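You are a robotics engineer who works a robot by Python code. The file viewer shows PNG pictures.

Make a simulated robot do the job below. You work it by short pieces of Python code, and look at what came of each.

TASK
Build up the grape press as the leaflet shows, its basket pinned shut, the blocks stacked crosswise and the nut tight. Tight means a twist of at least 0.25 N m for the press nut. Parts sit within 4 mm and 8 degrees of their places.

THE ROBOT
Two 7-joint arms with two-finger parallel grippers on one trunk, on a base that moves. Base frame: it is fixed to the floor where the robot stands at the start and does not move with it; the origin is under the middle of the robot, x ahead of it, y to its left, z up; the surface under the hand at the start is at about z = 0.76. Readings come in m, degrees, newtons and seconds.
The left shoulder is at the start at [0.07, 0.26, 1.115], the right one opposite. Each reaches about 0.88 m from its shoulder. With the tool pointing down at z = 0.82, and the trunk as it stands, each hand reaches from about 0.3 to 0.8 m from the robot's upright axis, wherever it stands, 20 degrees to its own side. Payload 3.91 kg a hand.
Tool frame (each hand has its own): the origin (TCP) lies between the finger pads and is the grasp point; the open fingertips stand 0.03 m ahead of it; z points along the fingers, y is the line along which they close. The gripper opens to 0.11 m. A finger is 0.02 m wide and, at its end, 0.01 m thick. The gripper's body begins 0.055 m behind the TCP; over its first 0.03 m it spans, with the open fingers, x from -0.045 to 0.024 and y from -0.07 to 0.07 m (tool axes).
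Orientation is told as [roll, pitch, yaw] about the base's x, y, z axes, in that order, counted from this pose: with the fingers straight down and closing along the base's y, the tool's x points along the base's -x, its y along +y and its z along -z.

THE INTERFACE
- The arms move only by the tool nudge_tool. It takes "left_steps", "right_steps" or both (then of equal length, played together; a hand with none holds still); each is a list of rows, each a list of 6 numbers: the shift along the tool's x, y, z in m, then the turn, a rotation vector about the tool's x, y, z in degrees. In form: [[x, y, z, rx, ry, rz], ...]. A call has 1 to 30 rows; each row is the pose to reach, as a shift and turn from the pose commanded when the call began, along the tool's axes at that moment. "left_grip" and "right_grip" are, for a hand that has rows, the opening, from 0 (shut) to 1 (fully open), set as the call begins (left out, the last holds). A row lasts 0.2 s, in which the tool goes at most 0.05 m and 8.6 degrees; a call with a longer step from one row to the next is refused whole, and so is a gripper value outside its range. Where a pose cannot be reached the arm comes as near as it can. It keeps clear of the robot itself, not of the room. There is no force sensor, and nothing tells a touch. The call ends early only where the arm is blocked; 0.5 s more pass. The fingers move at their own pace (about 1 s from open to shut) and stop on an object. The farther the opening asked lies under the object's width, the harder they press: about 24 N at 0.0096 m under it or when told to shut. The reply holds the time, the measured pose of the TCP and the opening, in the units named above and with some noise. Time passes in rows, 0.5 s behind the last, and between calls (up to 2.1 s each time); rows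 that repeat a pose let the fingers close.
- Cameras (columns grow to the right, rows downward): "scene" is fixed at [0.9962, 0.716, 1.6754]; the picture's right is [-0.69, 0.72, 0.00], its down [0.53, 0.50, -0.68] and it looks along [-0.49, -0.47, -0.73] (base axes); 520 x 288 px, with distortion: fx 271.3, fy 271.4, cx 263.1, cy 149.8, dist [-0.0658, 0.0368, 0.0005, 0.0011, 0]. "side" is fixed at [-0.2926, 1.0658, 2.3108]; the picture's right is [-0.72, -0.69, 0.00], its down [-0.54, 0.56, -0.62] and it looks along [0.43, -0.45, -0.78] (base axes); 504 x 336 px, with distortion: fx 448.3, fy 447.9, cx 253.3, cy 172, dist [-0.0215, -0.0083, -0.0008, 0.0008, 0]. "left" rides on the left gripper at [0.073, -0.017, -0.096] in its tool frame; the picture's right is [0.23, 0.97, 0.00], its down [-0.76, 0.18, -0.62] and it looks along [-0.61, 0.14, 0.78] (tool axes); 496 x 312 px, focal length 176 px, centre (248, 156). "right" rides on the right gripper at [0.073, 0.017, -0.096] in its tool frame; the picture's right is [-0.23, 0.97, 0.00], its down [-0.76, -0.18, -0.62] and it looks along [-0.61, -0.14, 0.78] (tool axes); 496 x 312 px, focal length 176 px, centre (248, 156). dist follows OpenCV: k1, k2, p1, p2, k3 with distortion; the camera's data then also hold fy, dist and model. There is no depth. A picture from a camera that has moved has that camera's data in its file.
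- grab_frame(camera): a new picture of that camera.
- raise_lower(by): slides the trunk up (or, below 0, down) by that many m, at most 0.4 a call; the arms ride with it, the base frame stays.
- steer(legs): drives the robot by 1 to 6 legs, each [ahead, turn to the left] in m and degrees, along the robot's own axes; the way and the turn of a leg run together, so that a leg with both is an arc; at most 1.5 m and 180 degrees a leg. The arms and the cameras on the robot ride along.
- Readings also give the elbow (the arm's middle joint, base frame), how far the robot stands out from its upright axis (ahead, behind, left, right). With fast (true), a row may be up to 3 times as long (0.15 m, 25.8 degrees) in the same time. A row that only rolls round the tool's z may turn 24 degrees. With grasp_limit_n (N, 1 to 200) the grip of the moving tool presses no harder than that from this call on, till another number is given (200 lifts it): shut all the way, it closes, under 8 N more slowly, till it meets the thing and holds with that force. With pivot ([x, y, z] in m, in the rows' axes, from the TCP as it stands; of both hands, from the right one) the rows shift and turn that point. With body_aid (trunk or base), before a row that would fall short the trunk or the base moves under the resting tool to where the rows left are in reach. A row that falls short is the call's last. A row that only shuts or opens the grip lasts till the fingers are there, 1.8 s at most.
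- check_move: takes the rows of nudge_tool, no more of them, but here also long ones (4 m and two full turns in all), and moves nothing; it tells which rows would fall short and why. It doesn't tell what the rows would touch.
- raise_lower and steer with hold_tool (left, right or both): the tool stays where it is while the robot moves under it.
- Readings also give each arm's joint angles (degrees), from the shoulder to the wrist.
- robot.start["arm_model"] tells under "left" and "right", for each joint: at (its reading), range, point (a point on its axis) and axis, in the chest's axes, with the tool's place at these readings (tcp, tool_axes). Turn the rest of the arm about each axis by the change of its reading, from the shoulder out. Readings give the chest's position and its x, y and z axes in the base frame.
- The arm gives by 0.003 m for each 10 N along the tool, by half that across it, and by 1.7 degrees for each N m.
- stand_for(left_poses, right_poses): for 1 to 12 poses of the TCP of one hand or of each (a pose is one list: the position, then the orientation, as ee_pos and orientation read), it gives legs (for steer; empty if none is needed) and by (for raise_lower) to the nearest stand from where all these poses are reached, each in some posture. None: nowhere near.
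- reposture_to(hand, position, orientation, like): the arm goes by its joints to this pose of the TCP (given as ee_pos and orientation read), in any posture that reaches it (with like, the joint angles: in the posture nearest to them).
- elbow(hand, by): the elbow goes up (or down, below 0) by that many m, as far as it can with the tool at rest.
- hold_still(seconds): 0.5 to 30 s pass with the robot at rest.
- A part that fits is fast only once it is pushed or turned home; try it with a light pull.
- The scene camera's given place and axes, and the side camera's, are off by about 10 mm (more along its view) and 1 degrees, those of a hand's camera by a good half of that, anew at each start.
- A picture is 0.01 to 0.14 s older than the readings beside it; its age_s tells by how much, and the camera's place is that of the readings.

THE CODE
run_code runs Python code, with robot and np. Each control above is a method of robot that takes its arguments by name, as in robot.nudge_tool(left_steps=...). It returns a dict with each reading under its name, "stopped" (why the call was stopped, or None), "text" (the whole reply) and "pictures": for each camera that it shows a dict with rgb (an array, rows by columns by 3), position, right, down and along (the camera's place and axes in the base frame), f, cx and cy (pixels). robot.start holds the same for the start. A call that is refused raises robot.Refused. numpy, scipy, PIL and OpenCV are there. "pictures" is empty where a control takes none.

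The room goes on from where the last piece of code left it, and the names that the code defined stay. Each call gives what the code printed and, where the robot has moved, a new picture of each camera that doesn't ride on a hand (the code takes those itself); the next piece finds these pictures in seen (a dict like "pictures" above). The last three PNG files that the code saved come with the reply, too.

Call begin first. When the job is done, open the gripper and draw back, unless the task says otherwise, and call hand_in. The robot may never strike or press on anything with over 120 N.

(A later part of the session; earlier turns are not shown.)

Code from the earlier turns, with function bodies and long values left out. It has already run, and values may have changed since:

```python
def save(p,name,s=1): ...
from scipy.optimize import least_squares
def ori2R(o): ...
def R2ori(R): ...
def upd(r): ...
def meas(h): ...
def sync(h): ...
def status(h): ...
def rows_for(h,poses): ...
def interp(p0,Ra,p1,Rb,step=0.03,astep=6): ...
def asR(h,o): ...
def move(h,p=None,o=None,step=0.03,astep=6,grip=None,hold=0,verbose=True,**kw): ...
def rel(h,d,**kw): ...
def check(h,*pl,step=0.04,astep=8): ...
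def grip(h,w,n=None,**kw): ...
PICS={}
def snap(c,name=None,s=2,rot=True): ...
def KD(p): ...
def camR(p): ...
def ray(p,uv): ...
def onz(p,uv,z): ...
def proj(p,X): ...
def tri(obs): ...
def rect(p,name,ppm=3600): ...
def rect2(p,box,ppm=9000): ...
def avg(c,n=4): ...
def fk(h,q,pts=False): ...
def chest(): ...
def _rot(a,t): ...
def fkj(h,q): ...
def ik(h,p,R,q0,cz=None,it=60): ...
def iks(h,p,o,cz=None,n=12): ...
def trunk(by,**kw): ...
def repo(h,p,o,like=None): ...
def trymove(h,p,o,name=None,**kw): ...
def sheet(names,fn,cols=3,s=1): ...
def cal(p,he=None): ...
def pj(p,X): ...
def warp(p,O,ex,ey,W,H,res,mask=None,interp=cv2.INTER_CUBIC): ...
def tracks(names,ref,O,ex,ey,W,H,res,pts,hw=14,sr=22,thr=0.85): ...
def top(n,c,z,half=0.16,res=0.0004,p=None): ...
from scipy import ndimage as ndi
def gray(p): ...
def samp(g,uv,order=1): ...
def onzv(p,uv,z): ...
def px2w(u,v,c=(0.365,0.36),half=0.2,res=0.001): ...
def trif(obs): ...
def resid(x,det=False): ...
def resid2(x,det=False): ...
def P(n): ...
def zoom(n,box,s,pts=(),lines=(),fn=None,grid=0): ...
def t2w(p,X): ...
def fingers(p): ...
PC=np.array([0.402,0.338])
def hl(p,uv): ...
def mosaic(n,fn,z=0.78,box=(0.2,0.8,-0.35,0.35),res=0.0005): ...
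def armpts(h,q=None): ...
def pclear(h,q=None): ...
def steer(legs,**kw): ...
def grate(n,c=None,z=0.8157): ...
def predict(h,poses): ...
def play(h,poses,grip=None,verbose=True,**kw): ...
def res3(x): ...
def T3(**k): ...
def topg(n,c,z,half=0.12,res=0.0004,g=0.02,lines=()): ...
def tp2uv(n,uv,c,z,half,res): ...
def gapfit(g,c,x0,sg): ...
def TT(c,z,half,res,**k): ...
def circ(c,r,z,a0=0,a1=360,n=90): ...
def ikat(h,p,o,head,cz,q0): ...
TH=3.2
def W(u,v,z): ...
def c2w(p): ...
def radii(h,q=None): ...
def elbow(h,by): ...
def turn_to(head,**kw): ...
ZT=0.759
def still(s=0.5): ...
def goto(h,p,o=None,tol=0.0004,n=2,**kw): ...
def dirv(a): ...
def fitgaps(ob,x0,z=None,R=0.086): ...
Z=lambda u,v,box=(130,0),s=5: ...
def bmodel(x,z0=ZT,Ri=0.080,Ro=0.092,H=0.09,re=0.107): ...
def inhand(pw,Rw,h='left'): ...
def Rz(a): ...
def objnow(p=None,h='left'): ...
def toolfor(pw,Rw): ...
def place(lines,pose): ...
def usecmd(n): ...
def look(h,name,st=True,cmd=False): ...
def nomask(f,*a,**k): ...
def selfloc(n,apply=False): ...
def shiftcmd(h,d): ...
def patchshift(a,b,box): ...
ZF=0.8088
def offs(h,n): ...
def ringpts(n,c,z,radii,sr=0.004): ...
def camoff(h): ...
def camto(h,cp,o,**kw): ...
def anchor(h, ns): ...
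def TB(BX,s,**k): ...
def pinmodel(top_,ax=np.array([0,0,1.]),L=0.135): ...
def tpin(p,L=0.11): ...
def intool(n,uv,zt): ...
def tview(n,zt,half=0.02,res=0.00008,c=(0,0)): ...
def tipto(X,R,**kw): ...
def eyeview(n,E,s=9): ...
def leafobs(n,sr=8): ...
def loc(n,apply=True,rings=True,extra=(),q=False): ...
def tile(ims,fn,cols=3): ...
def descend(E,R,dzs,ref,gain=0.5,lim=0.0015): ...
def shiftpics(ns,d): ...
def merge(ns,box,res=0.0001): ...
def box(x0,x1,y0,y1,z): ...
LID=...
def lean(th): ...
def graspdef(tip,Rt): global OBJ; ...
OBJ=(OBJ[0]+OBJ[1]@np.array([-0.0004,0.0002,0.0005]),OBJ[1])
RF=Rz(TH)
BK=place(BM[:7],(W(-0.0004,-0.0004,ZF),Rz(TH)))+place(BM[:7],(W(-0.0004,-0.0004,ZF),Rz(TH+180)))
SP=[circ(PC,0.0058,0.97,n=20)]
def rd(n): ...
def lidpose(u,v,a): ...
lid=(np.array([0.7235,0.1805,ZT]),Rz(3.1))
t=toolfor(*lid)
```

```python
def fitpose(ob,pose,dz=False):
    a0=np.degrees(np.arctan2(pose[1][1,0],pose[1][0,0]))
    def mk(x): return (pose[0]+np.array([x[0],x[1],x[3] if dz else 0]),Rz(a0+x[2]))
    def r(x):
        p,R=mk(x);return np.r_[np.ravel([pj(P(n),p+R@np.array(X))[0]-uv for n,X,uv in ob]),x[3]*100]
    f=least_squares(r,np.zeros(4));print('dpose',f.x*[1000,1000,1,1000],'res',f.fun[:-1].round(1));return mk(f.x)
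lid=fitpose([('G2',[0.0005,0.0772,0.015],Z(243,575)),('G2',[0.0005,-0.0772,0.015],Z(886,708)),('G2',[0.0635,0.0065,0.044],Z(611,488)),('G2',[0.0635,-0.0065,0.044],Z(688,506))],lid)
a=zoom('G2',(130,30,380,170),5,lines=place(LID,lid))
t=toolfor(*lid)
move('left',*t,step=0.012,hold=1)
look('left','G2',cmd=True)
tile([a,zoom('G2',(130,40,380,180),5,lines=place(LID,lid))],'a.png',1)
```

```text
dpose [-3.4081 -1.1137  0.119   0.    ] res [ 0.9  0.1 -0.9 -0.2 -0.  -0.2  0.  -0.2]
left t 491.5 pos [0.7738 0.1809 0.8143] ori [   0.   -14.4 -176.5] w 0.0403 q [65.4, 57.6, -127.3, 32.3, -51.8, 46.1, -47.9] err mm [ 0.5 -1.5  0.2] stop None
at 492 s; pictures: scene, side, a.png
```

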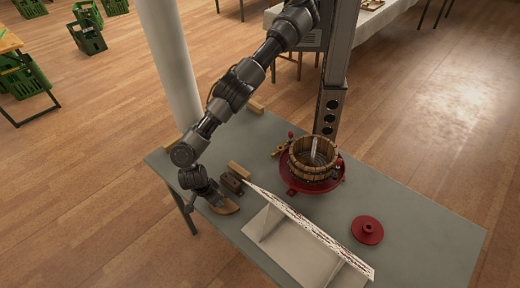

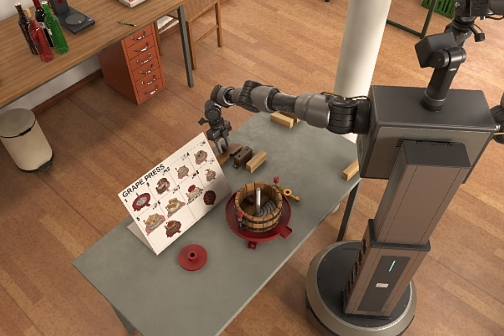

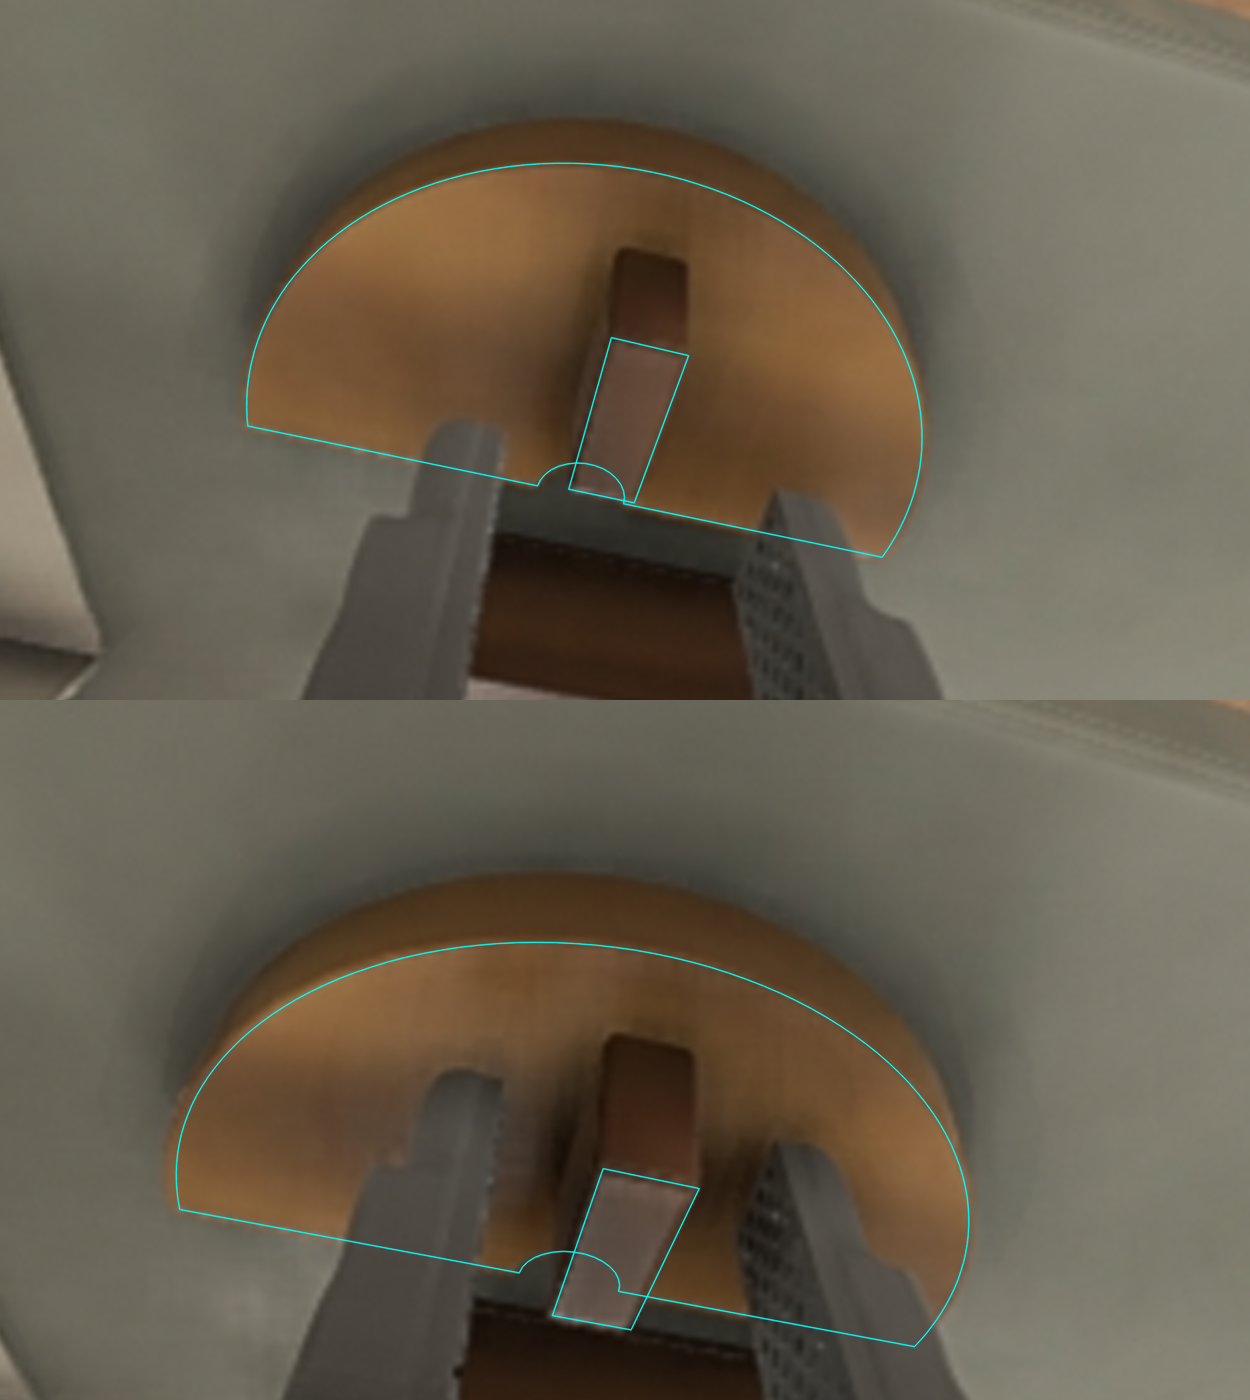

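```python
grip('left',0.021);grip('left',0.0,n=35)
rel('left',[0,0,0.02],step=0.007);rel('left',[-0.005,0,0.07],step=0.02)
move('left',[0.66,0.06,0.97],[0,-14,-177])
look('left','G4',cmd=True)
tile([zoom(n,(140,40,360,190),6,lines=place(LID,objnow(PICS[n]))) for n in ['G3','G4']],'a.png',1)
```

```text
left t 493.0 pos [0.7733 0.1814 0.8129] ori [   0.   -14.4 -176.5] w 0.0213 q [65.1, 57.3, -127.6, 31.9, -51.6, 46.5, -47.8] err mm [ 0.  -1.  -1.2] stop None
left t 494.0 pos [0.7735 0.1813 0.8145] ori [   0.   -14.5 -176.5] w 0.0134 q [65.3, 57.3, -127.8, 31.8, -51.7, 46.6, -47.8] err mm [ 0.2 -1.1  0.4] stop None
left t 495.2 pos [0.7749 0.1821 0.8332] ori [   0.   -14.5 -176.5] w 0.0134 q [69.5, 60.1, -126.8, 36.6, -55.5, 42.9, -49.6] err mm [ 1.6 -0.3 -0.9] stop None
left t 496.5 pos [0.7686 0.1821 0.9036] ori [   0.   -14.1 -176.6] w 0.0134 q [84.7, 68.6, -125.5, 50.0, -68.0, 32.1, -52.9] err mm [ 0.3 -0.3 -0.5] stop None
left t 498.2 pos [0.6602 0.0583 0.9698] ori [   0.   -14.1 -176.6] w 0.0134 q [94.5, 76.2, -110.6, 94.7, -78.2, 13.1, -18.6] err mm [ 0.2 -1.7 -0.2] stop None
at 499 s; pictures: scene, side, a.png
```

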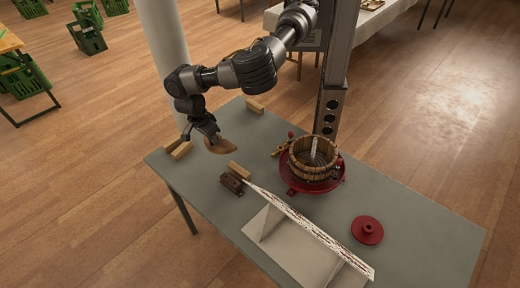

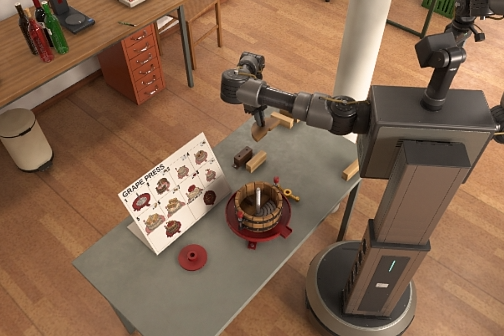

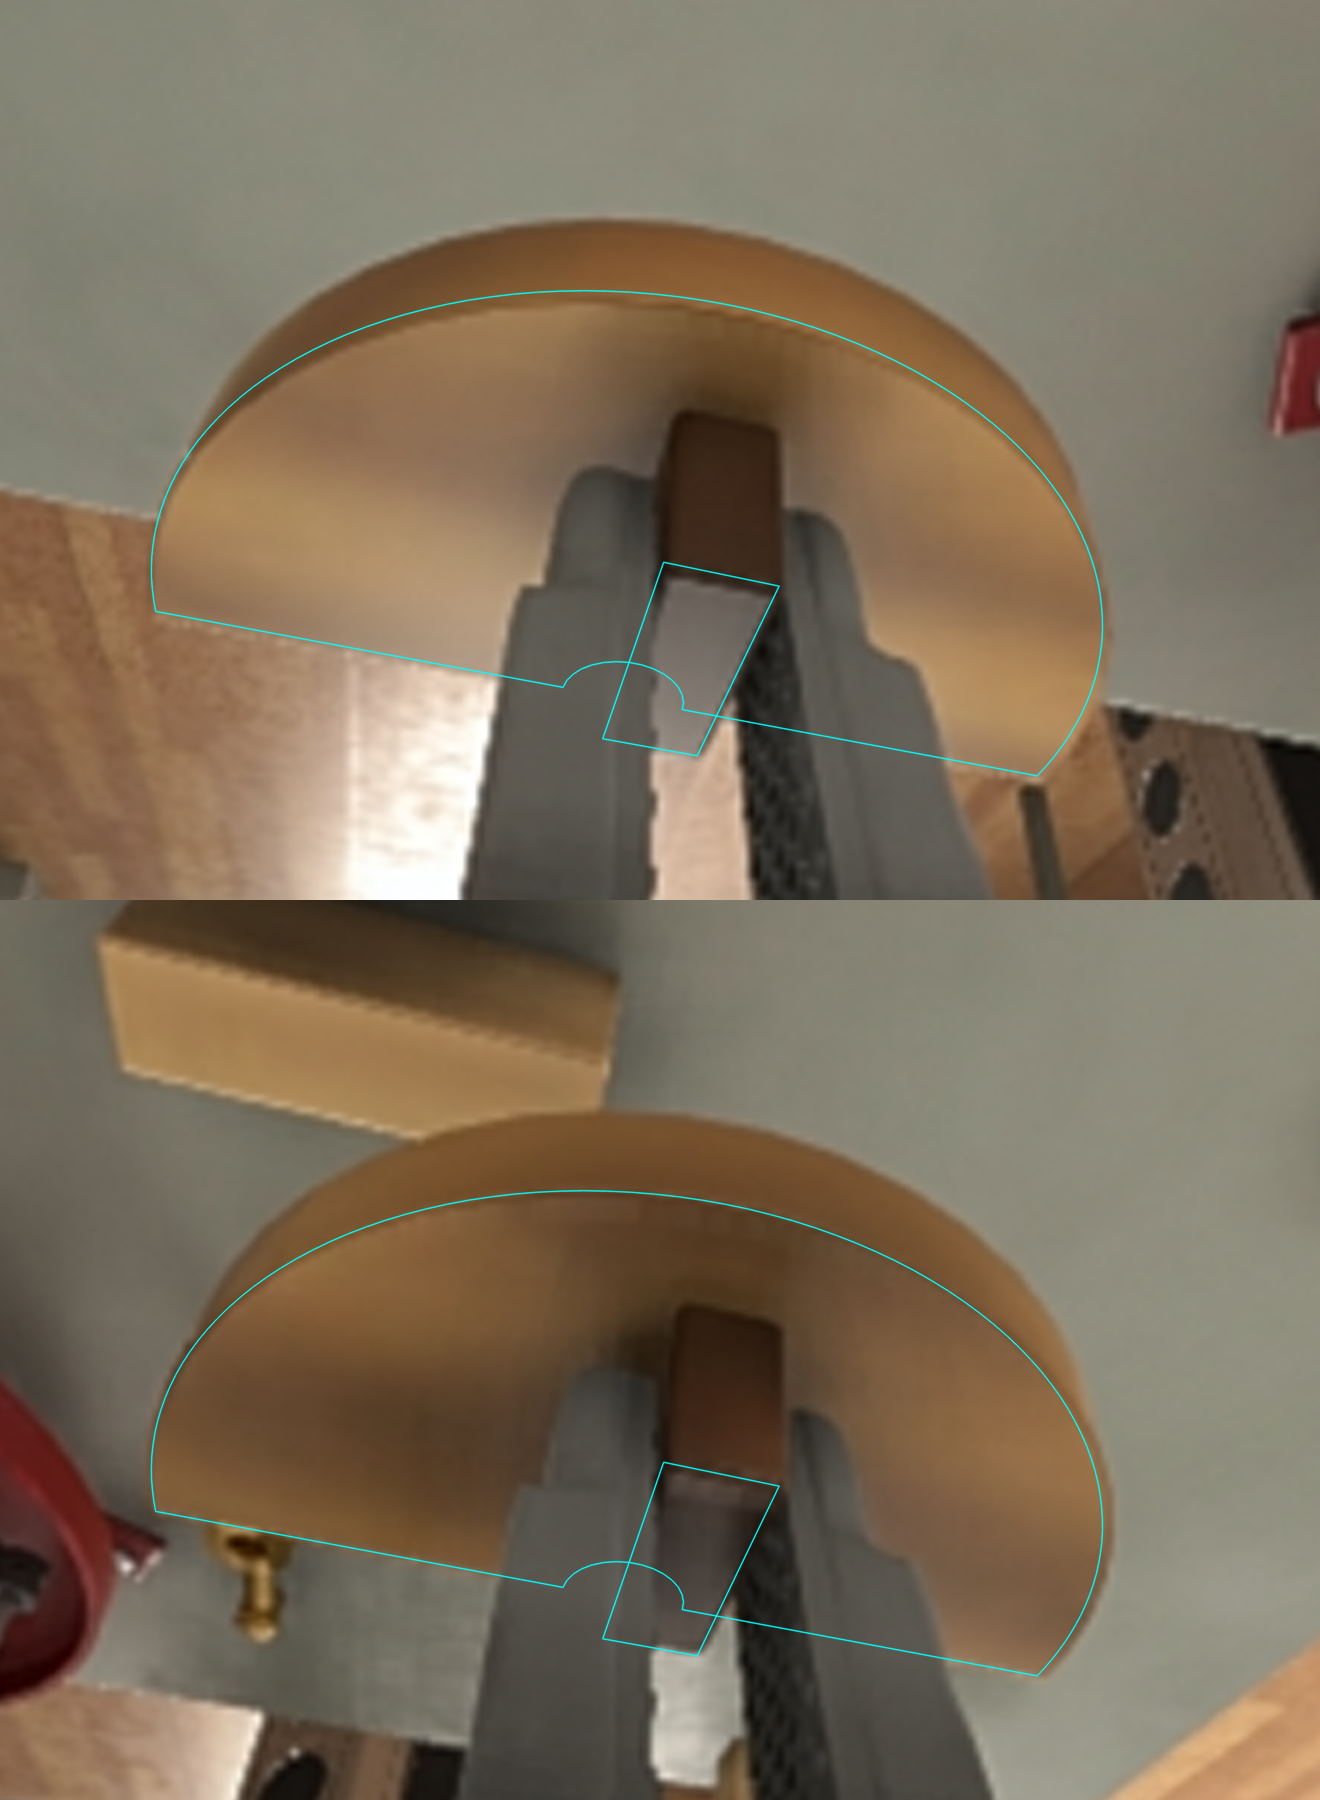

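```python
OBJ=(OBJ[0]+OBJ[1]@np.array([0,-0.0004,0.0]),OBJ[1])
move('left',*toolfor([0.45,-0.10,0.93],Rz(40)))
trunk(0.11);turn_to(28);status('left')
RN_=Rz(TH+180)
move('left',*toolfor(W(-0.012,0,1.0),RN_));look('left','H0',cmd=True);x=loc('H0',rings=False)
move('left',*toolfor(W(-0.008,0,0.97),RN_),step=0.02);look('left','H1',cmd=True);x=loc('H1',rings=False)
zoom('H1',(100,20,400,205),4.8,lines=BK+SP,fn='a.png');
```

```text
left t 501.1 pos [ 0.492  -0.0675  0.9867] ori [   0.   -14.  -139.7] w 0.0134 q [92.1, 66.4, -106.6, 131.4, -65.7, -2.8, 63.2] err mm [ 1.5 -2.   1.6] stop None
chest [0.0015, 0.0001, 1.4088] None
base [-0.0019, -0.0012, 27.1] [0.001, 0.0004, 1.4089] None
pillar 0.18 0.802
left t 507.0 pos [0.1753 0.4647 1.0959] ori [ -0.1 -14.  -62.5] w 0.0134 q [93.2, 66.2, -108.2, 131.3, -64.9, -2.8, 63.0] err mm [0. 0. 0.] stop None
left t 509.6 pos [0.3391 0.3341 1.0551] ori [  0.  -13.9   3.2] w 0.0134 q [87.0, 25.2, -107.5, 120.4, -69.9, -24.8, 158.7] err mm [ 2.2  0.1 -0. ] stop None
H0 true-assumed mm [1.71 1.67 0.1 ] deg [-0.11  0.    0.09] n 27 0 res 0.05
left t 511.8 pos [0.3395 0.3352 1.0263] ori [ -0.1 -14.    3.1] w 0.0134 q [83.9, 25.0, -109.2, 117.1, -66.6, -27.4, 154.7] err mm [-1.4  1.   1.2] stop None
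H1 true-assumed mm [0.27 2.33 0.23] deg [-0.07 -0.    0.01] n 21 0 res 0.05
at 512 s; pictures: scene, side, a.png
```

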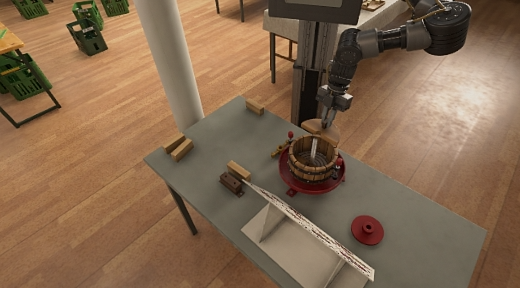

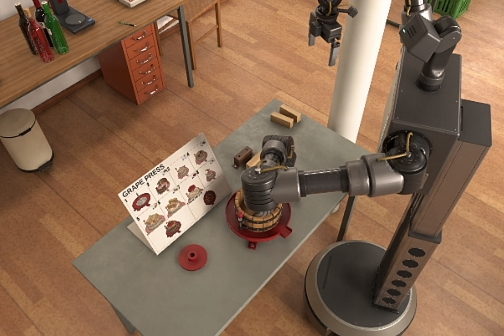

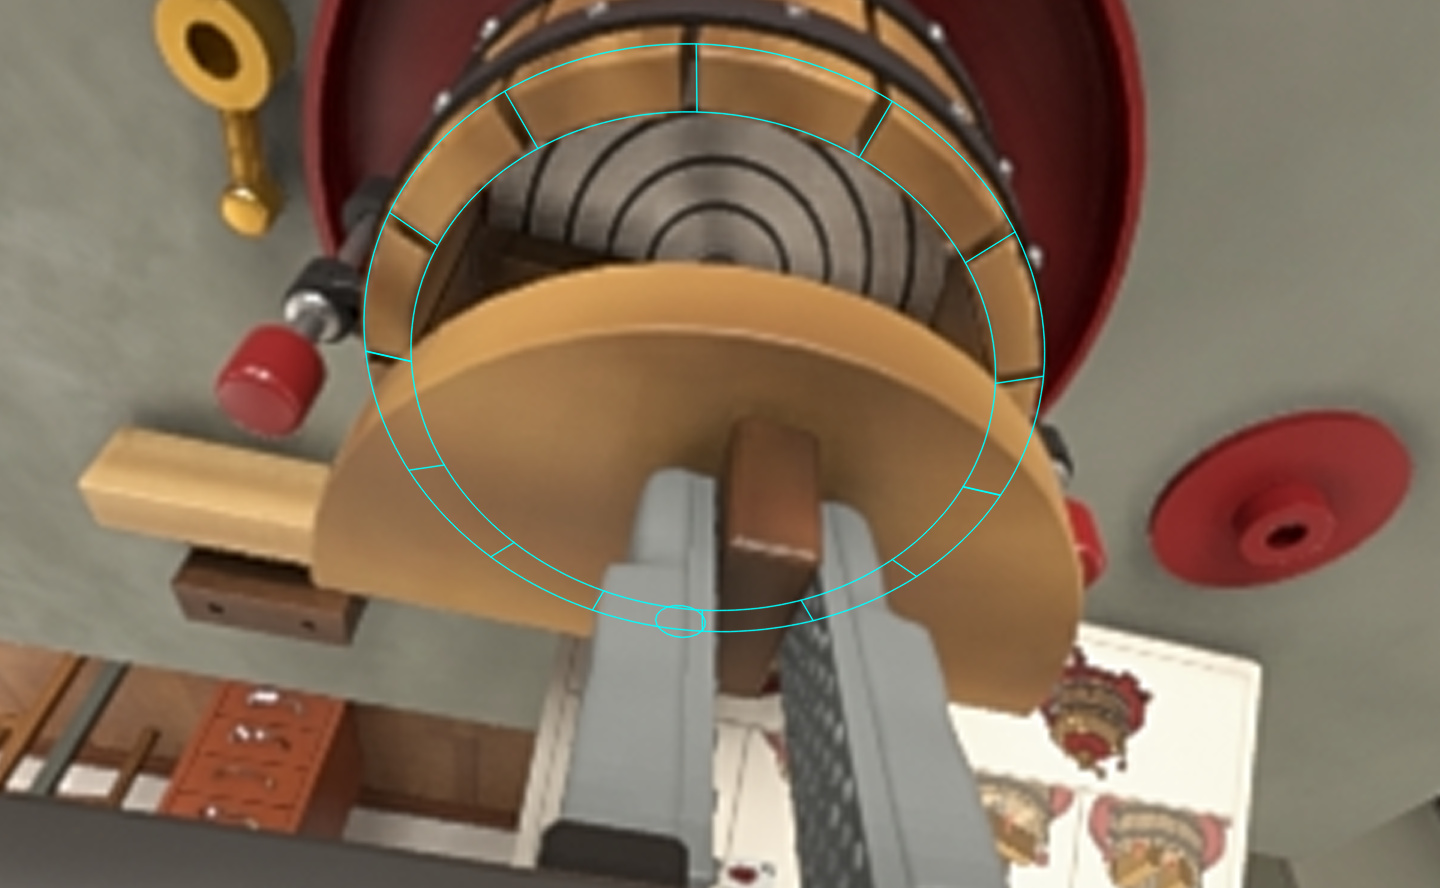

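```python
usecmd('H1');x=loc('H1');shiftcmd('left',x[:3])
ims=[]
for u,z in [(-0.004,0.94),(-0.001,0.91),(-0.001,0.902),(-0.001,0.893),(-0.001,0.865),(-0.001,0.836),(-0.001,0.828)]:
    move('left',*toolfor(W(u,-0.0005,z),RN_),step=0.008,verbose=False);look('left','H',cmd=True);e=rd('H');x=loc('H',rings=z>0.93);print(z,(e*1000).round(1))
    if z>0.9: shiftcmd('left',x[:3]*0.6)
    if z in(0.893,0.828): ims.append(zoom('H',(80,20,420,205),4.4,lines=BK+place(LID[:1],objnow(PICS['H']))))
    if e[2]>0.003: print('resistance');ims.append(zoom('H',(80,20,420,205),4.4,lines=BK));break
tile(ims,'a.png',1)
```

```text
H1 true-assumed mm [ 0.07  2.43 -0.03] deg [-0.05 -0.03 -0.02] n 21 124 res 0.02
H true-assumed mm [ 0.05 -0.36 -0.02] deg [-0.13 -0.12 -0.02] n 18 84 res 0.03
0.94 [-1.1 -1.3  0.3]
H true-assumed mm [ 0.77  0.88 -0.9 ] deg [-0.06  0.   -0.05] n 11 0 res 0.06
0.91 [-1.8 -1.2 -0.4]
H true-assumed mm [-0.95 -0.39 -0.13] deg [ 0.09  0.01 -0.13] n 10 0 res 0.08
0.902 [-0.8 -1.5  1.2]
H true-assumed mm [-1.22 -1.44  3.76] deg [ 0.19 -0.03 -0.18] n 6 0 res 0.12
0.893 [-0.1 -0.9  6.5]
resistance
at 518 s; pictures: scene, side, a.png
```

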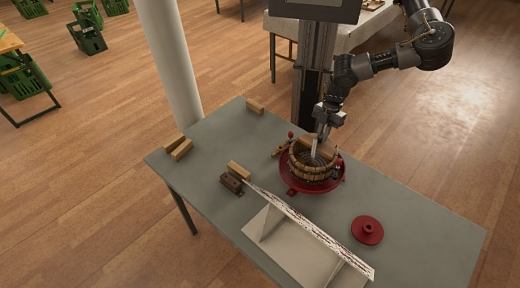

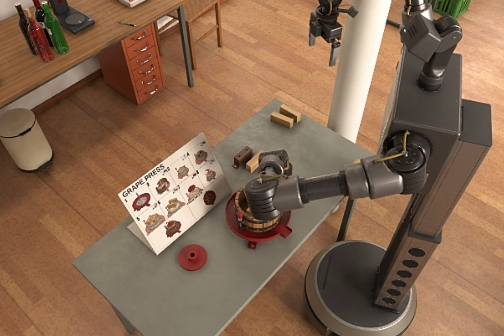

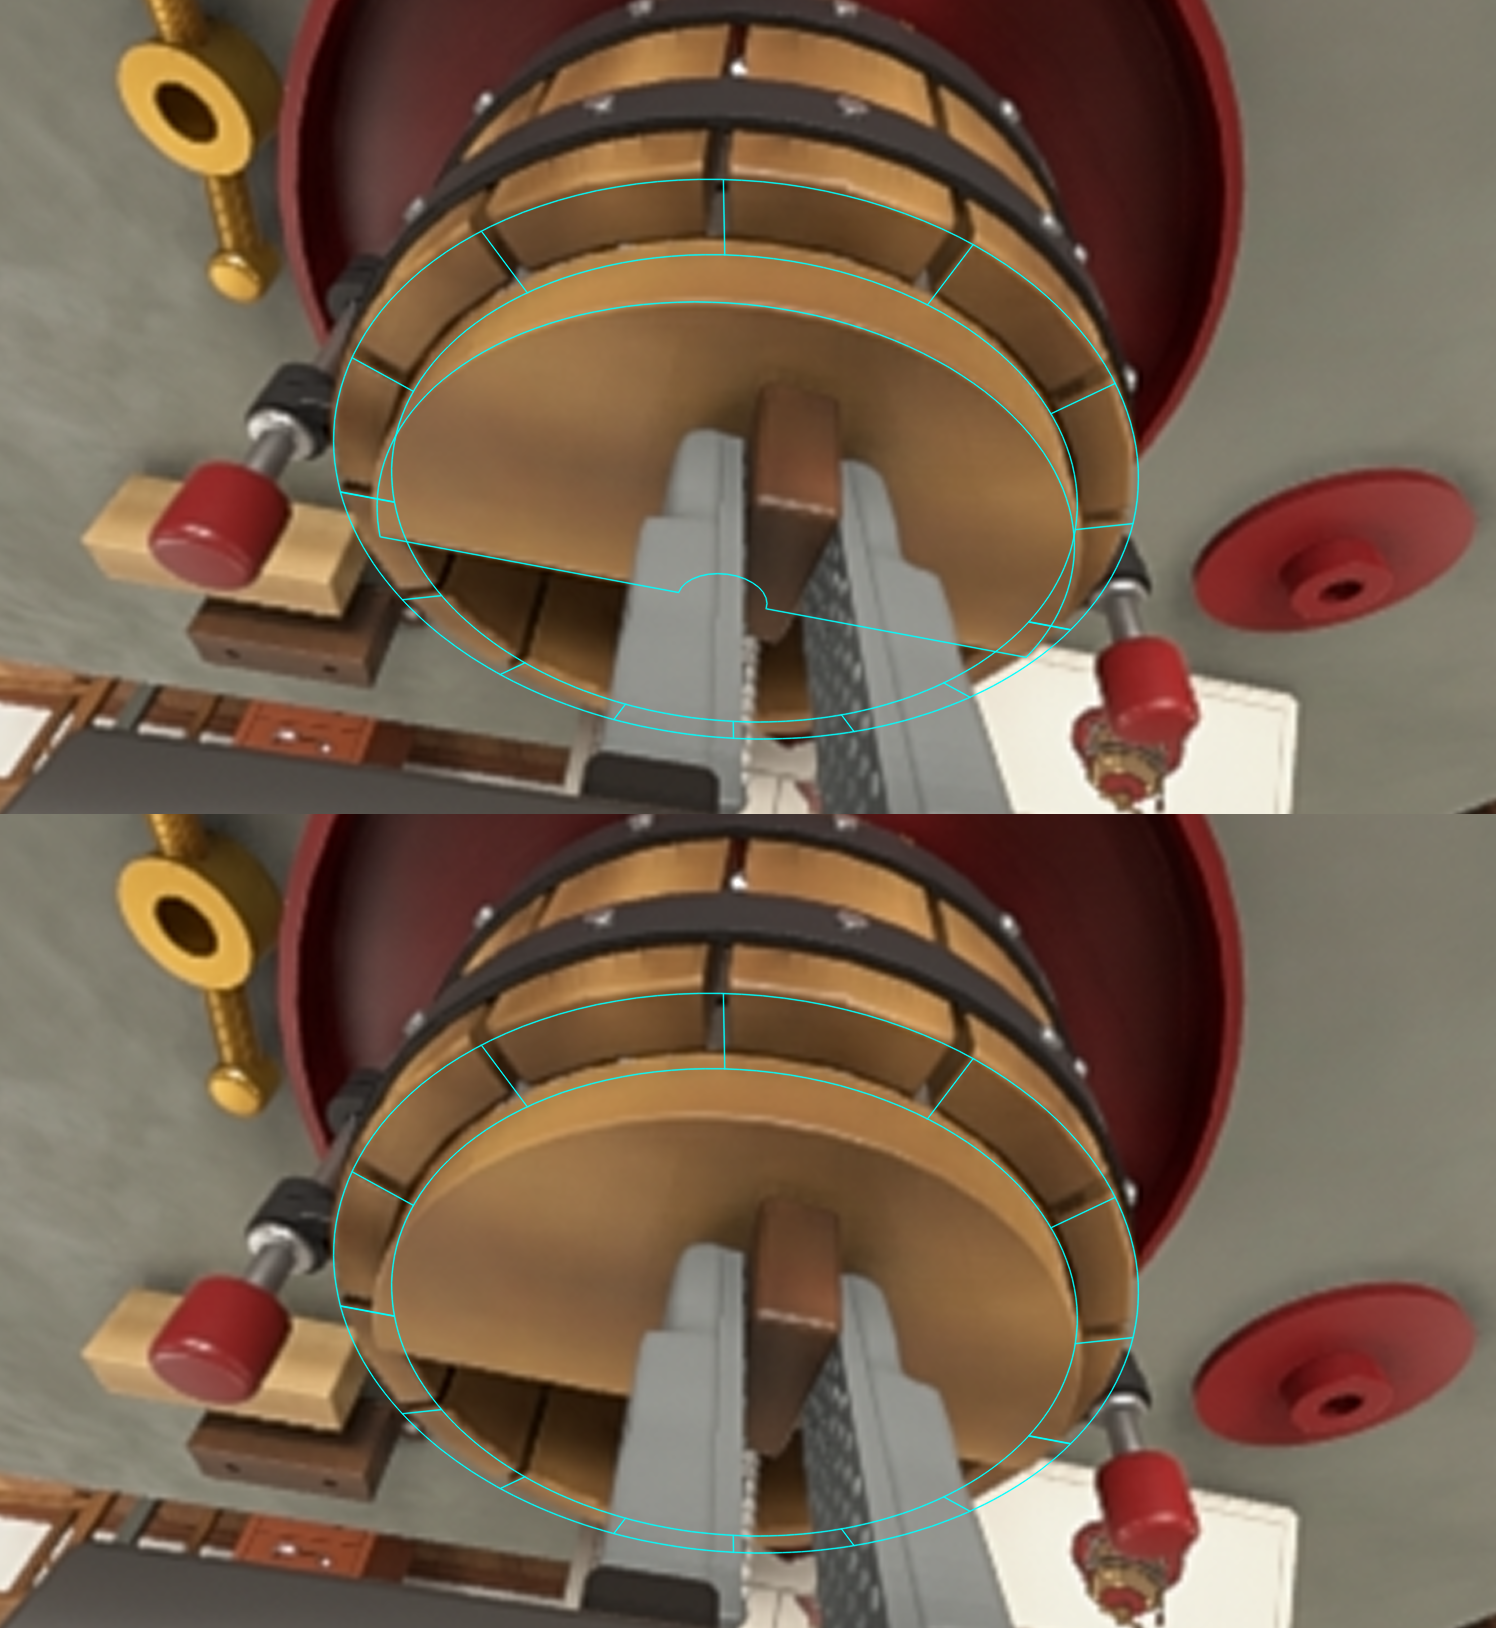

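```python
move('left',*toolfor(W(-0.001,-0.0005,0.903),RN_),step=0.005,verbose=False);look('left','H',cmd=True);print(rd('H')*1000)
ZB=ZF+0.09
def gapang(n,k,sr=4.0):
    p=P(n);g=gray(p);a0=TH-90+k*180/7;aa=a0+np.linspace(-sr,sr,81);rr=np.linspace(0.0835,0.0885,6)
    X=np.stack([PC[0]+rr[:,None]*np.cos(np.radians(aa)),PC[1]+rr[:,None]*np.sin(np.radians(aa)),np.full((6,81),ZB)],-1);uv,zc=pj(p,X)
    s=samp(g,uv);rgb=p['rgb'].astype(float);sat=samp((rgb[...,0]-rgb[...,2])/(rgb[...,0]+5),uv).mean(0)
    if np.isnan(s).any() or uv[...,1].max()>200: return None
    s=ndi.gaussian_filter1d(s.mean(0),1.5);i=s.argmin()
    if i<12 or i>68: return None
    bg=min(s[:i].max(),s[i:].max())
    if bg-s[i]<0.25*bg or min(sat[:4].mean(),sat[-4:].mean())<0.3: return None
    w=np.clip(np.minimum(bg-s,0.7*(bg-s[i]))-0.35*(bg-s[i]),0,None);a=w@aa/w.sum()
    return a,pj(p,np.array([PC[0]+0.086*np.cos(np.radians(a)),PC[1]+0.086*np.sin(np.radians(a)),ZB]))[0]
for n in ['K1','J1','J2','H1','H']:
    print(n,[(k,round((g[0]-(TH-90+k*180/7))*np.pi/180*86,1)) for k in range(14) for g in [gapang(n,k)] if g])
zoom('H',(80,20,420,205),4.4,lines=BK+place(LID[:1],objnow(PICS['H'])),fn='a.png');
tile([topg('K1',PC,ZB,0.11,0.0002,g=0.01,lines=BK)],'b.png')
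```

```text
[-0.9137 -1.3033  1.6319]
K1 [(0, np.float64(0.4)), (1, np.float64(-0.7)), (2, np.float64(-0.8)), (3, np.float64(-0.4)), (4, np.float64(-0.2)), (5, np.float64(0.4)), (6, np.float64(1.0)), (7, np.float64(1.1)), (8, np.float64(1.3)), (9, np.float64(1.8)), (10, np.float64(1.9)), (11, np.float64(1.9)), (13, np.float64(0.5))]
J1 [(3, np.float64(-0.4)), (6, np.float64(1.1)), (9, np.float64(1.3)), (10, np.float64(0.9)), (11, np.float64(0.5))]
J2 [(2, np.float64(0.3)), (3, np.float64(0.6)), (4, np.float64(0.9)), (10, np.float64(1.2)), (13, np.float64(-0.1))]
H1 [(0, np.float64(0.3)), (8, np.float64(1.5)), (9, np.float64(1.9)), (10, np.float64(1.7)), (11, np.float64(2.1)), (12, np.float64(1.2)), (13, np.float64(0.8))]
H [(0, np.float64(-1.0)), (1, np.float64(-0.7)), (8, np.float64(2.4)), (9, np.float64(2.3)), (10, np.float64(1.4)), (12, np.float64(-0.1)), (13, np.float64(-0.7))]
at 519 s; pictures: scene, side, a.png, b.png
```

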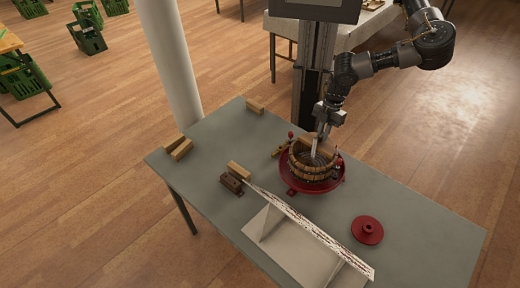

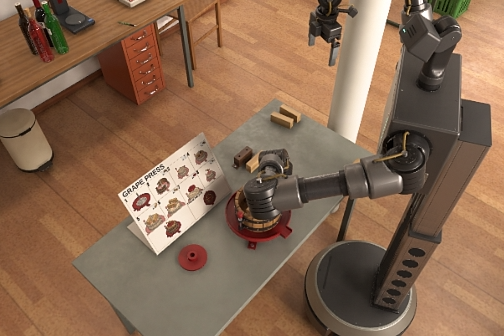

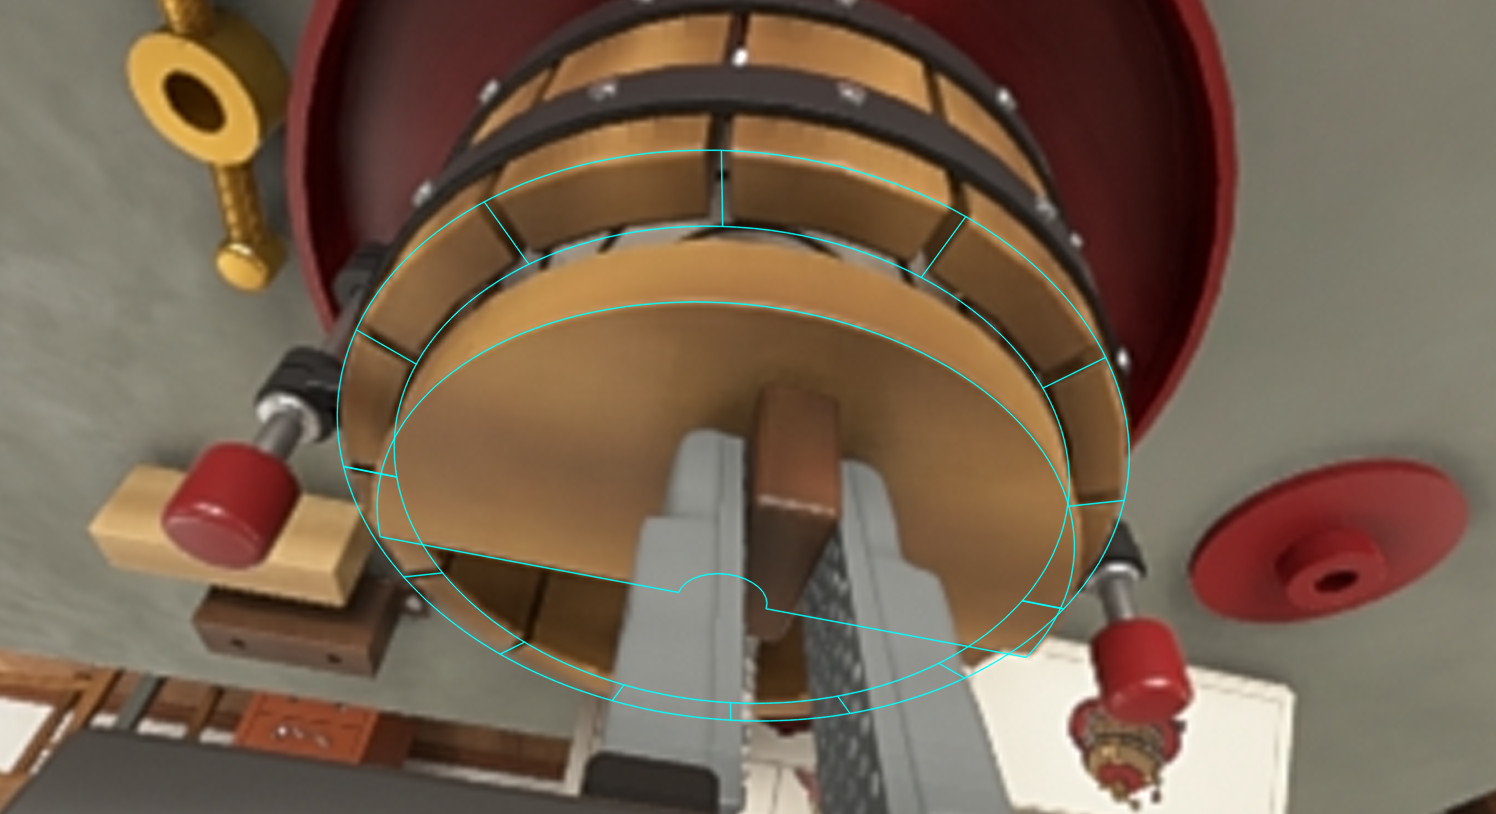

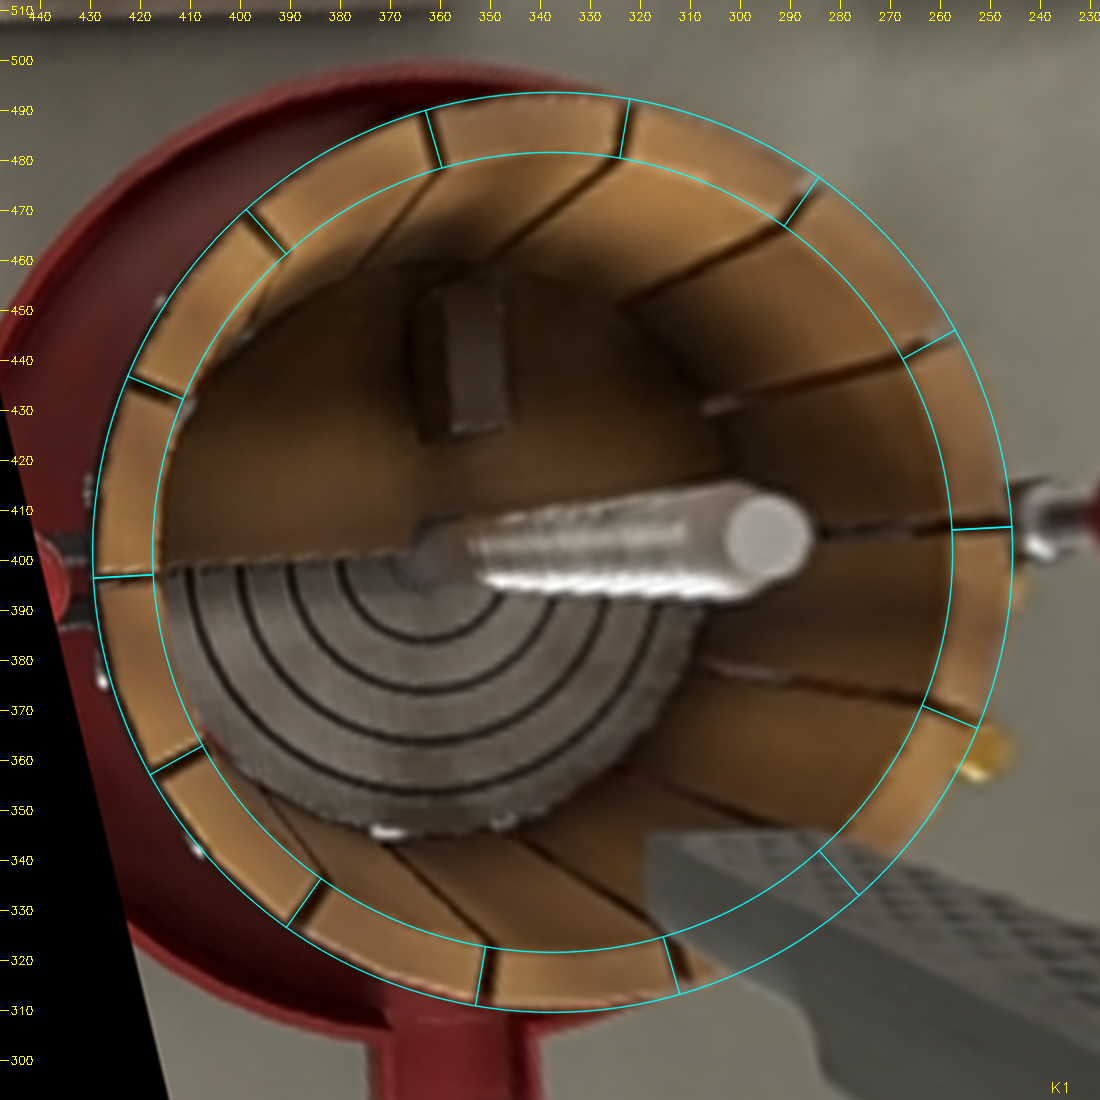

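```python
ims=[]
for u,z in [(0.0006,0.903),(0.0006,0.898),(0.0006,0.895),(0.0006,0.892),(0.0006,0.885)]:
    move('left',*toolfor(W(u,-0.0004,z),RN_),step=0.003,verbose=False);look('left','H',cmd=True);e=rd('H');print(z,(e*1000).round(1))
    if z in(0.895,0.885): ims.append(zoom('H',(140,50,360,190),6.5))
    if e[2]>0.003: print('resistance');ims.append(zoom('H',(140,50,360,190),6.5));break
tile(ims,'a.png',1)
```

```text
0.903 [ 0.  -1.   0.4]
0.898 [-0.7 -1.8  0.7]
0.895 [-0.3 -1.4  1.4]
0.892 [-0.3 -1.2  1.3]
0.885 [-0.3 -0.3  1. ]
at 525 s; pictures: scene, side, a.png
```

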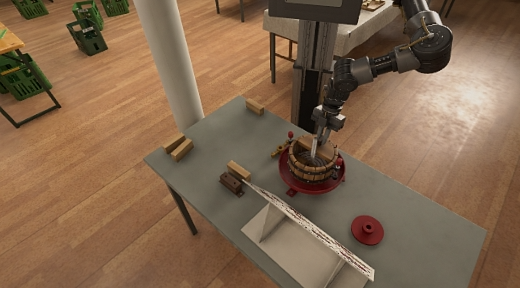

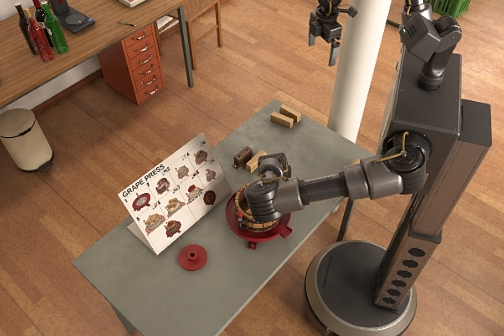

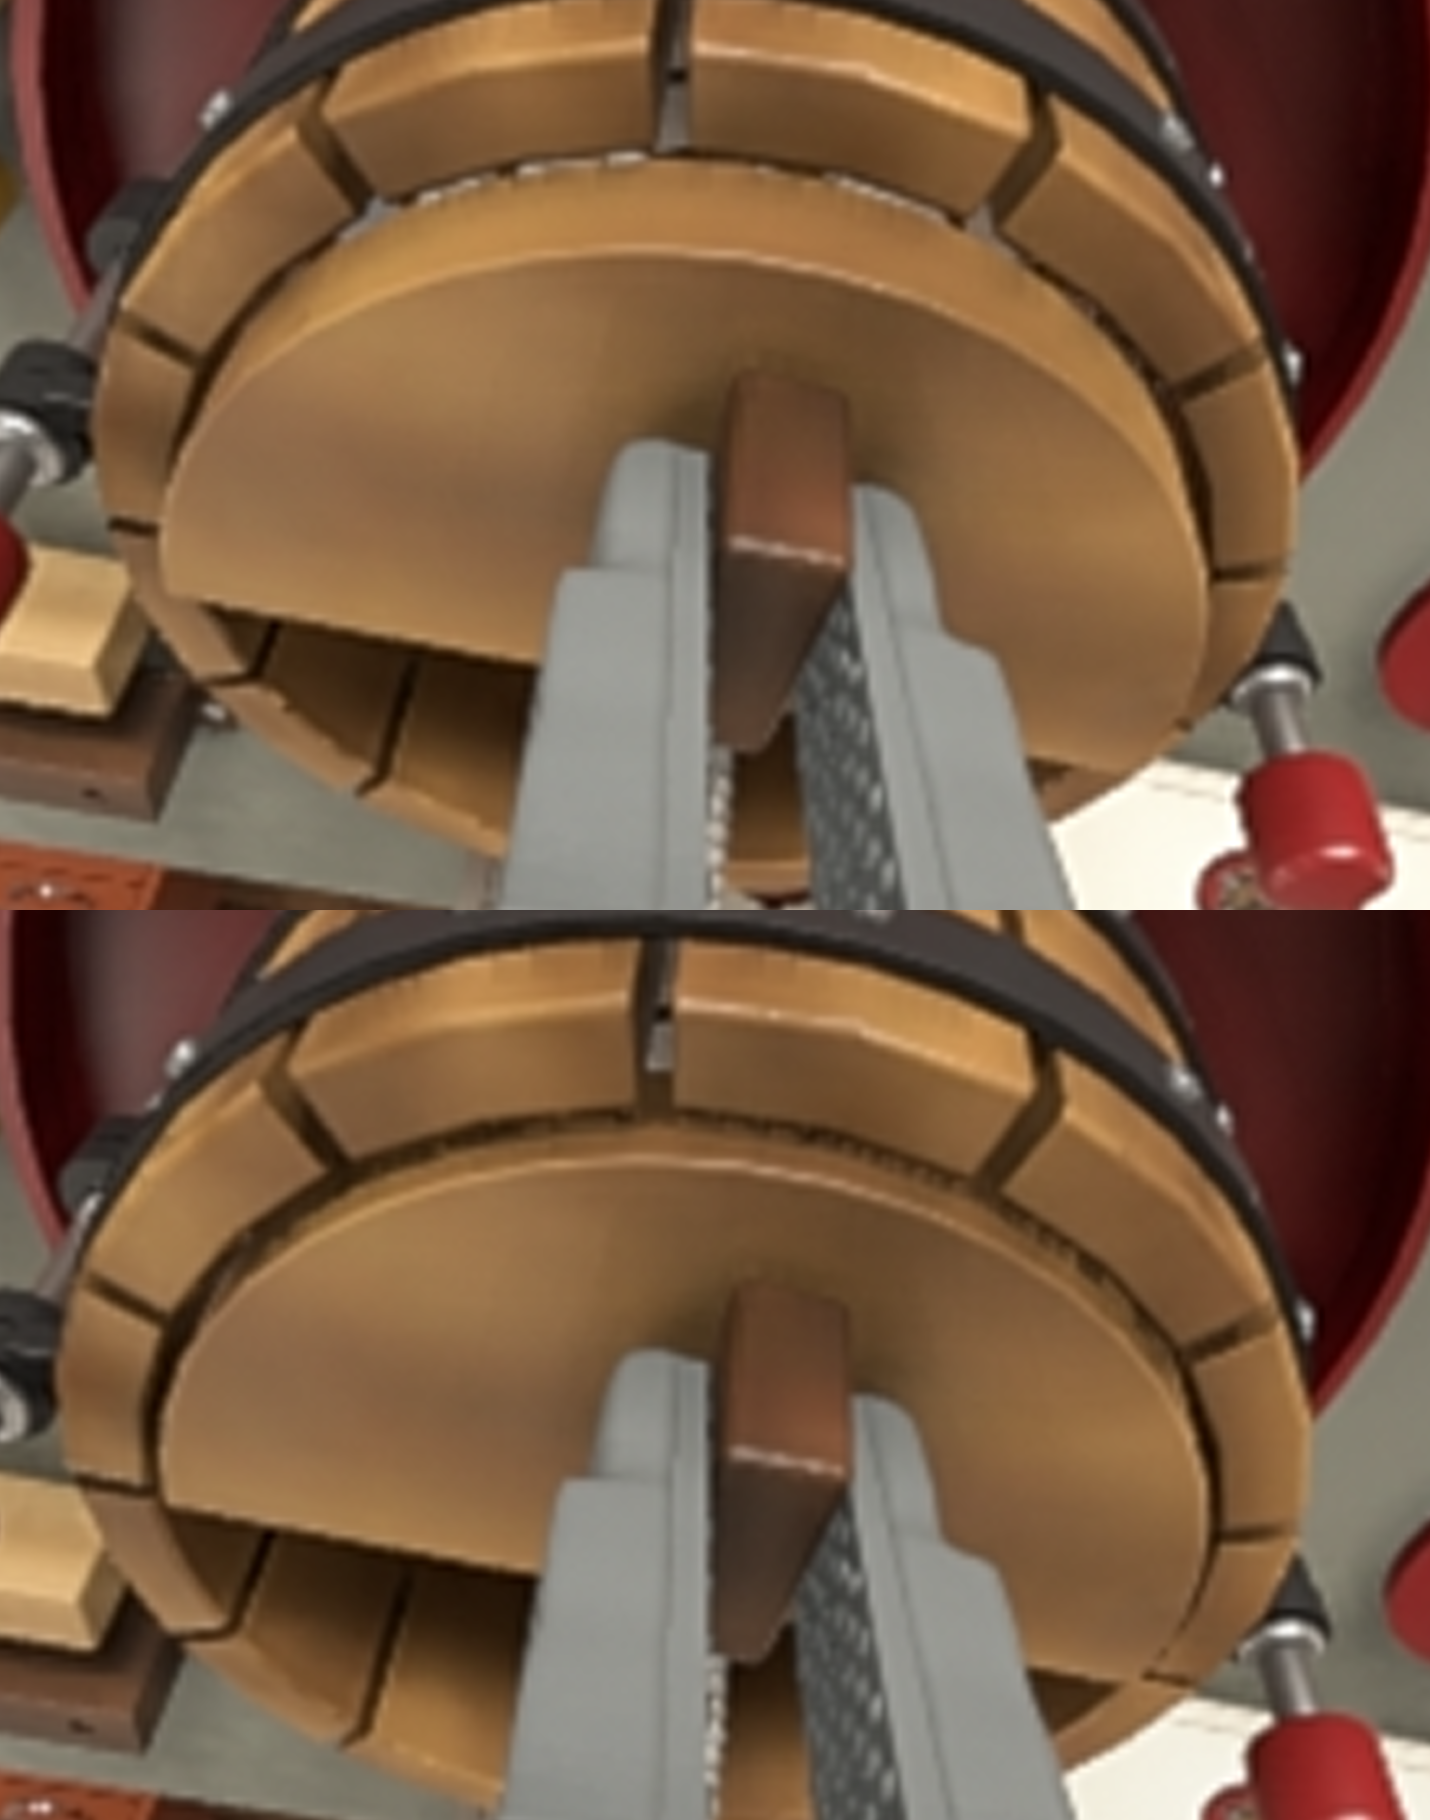

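```python
for u,z in [(-0.0002,0.86),(-0.0002,0.835),(-0.0002,0.829),(-0.0002,0.826),(-0.0002,0.822),(0.0,0.817),(0.0,0.8145),(0.0,0.812),(0.0,0.810)]:
    move('left',*toolfor(W(u,-0.0004,z),RN_),step=0.005,verbose=False);look('left','H',cmd=True);e=rd('H');print(z,(e*1000).round(1))
    if e[2]>0.0033: print('resistance');break
tile([zoom(snap('scene'),(265,105,365,205),7),zoom(snap('side'),(210,150,310,250),7)],'b.png',2)
```

```text
0.86 [ 0.1 -0.9  1.3]
0.835 [ 0.3 -0.3  1.6]
0.829 [-1.  -1.2  1. ]
0.826 [-0.4 -0.8  1.1]
0.822 [-0.2 -0.1  0.5]
0.817 [ 0.6 -0.6  1.5]
0.8145 [ 0.3 -1.6  0.6]
0.812 [-0.2 -2.3  2.6]
0.81 [-0.6 -0.7  4.7]
resistance
at 537 s; pictures: scene, side, b.png
```

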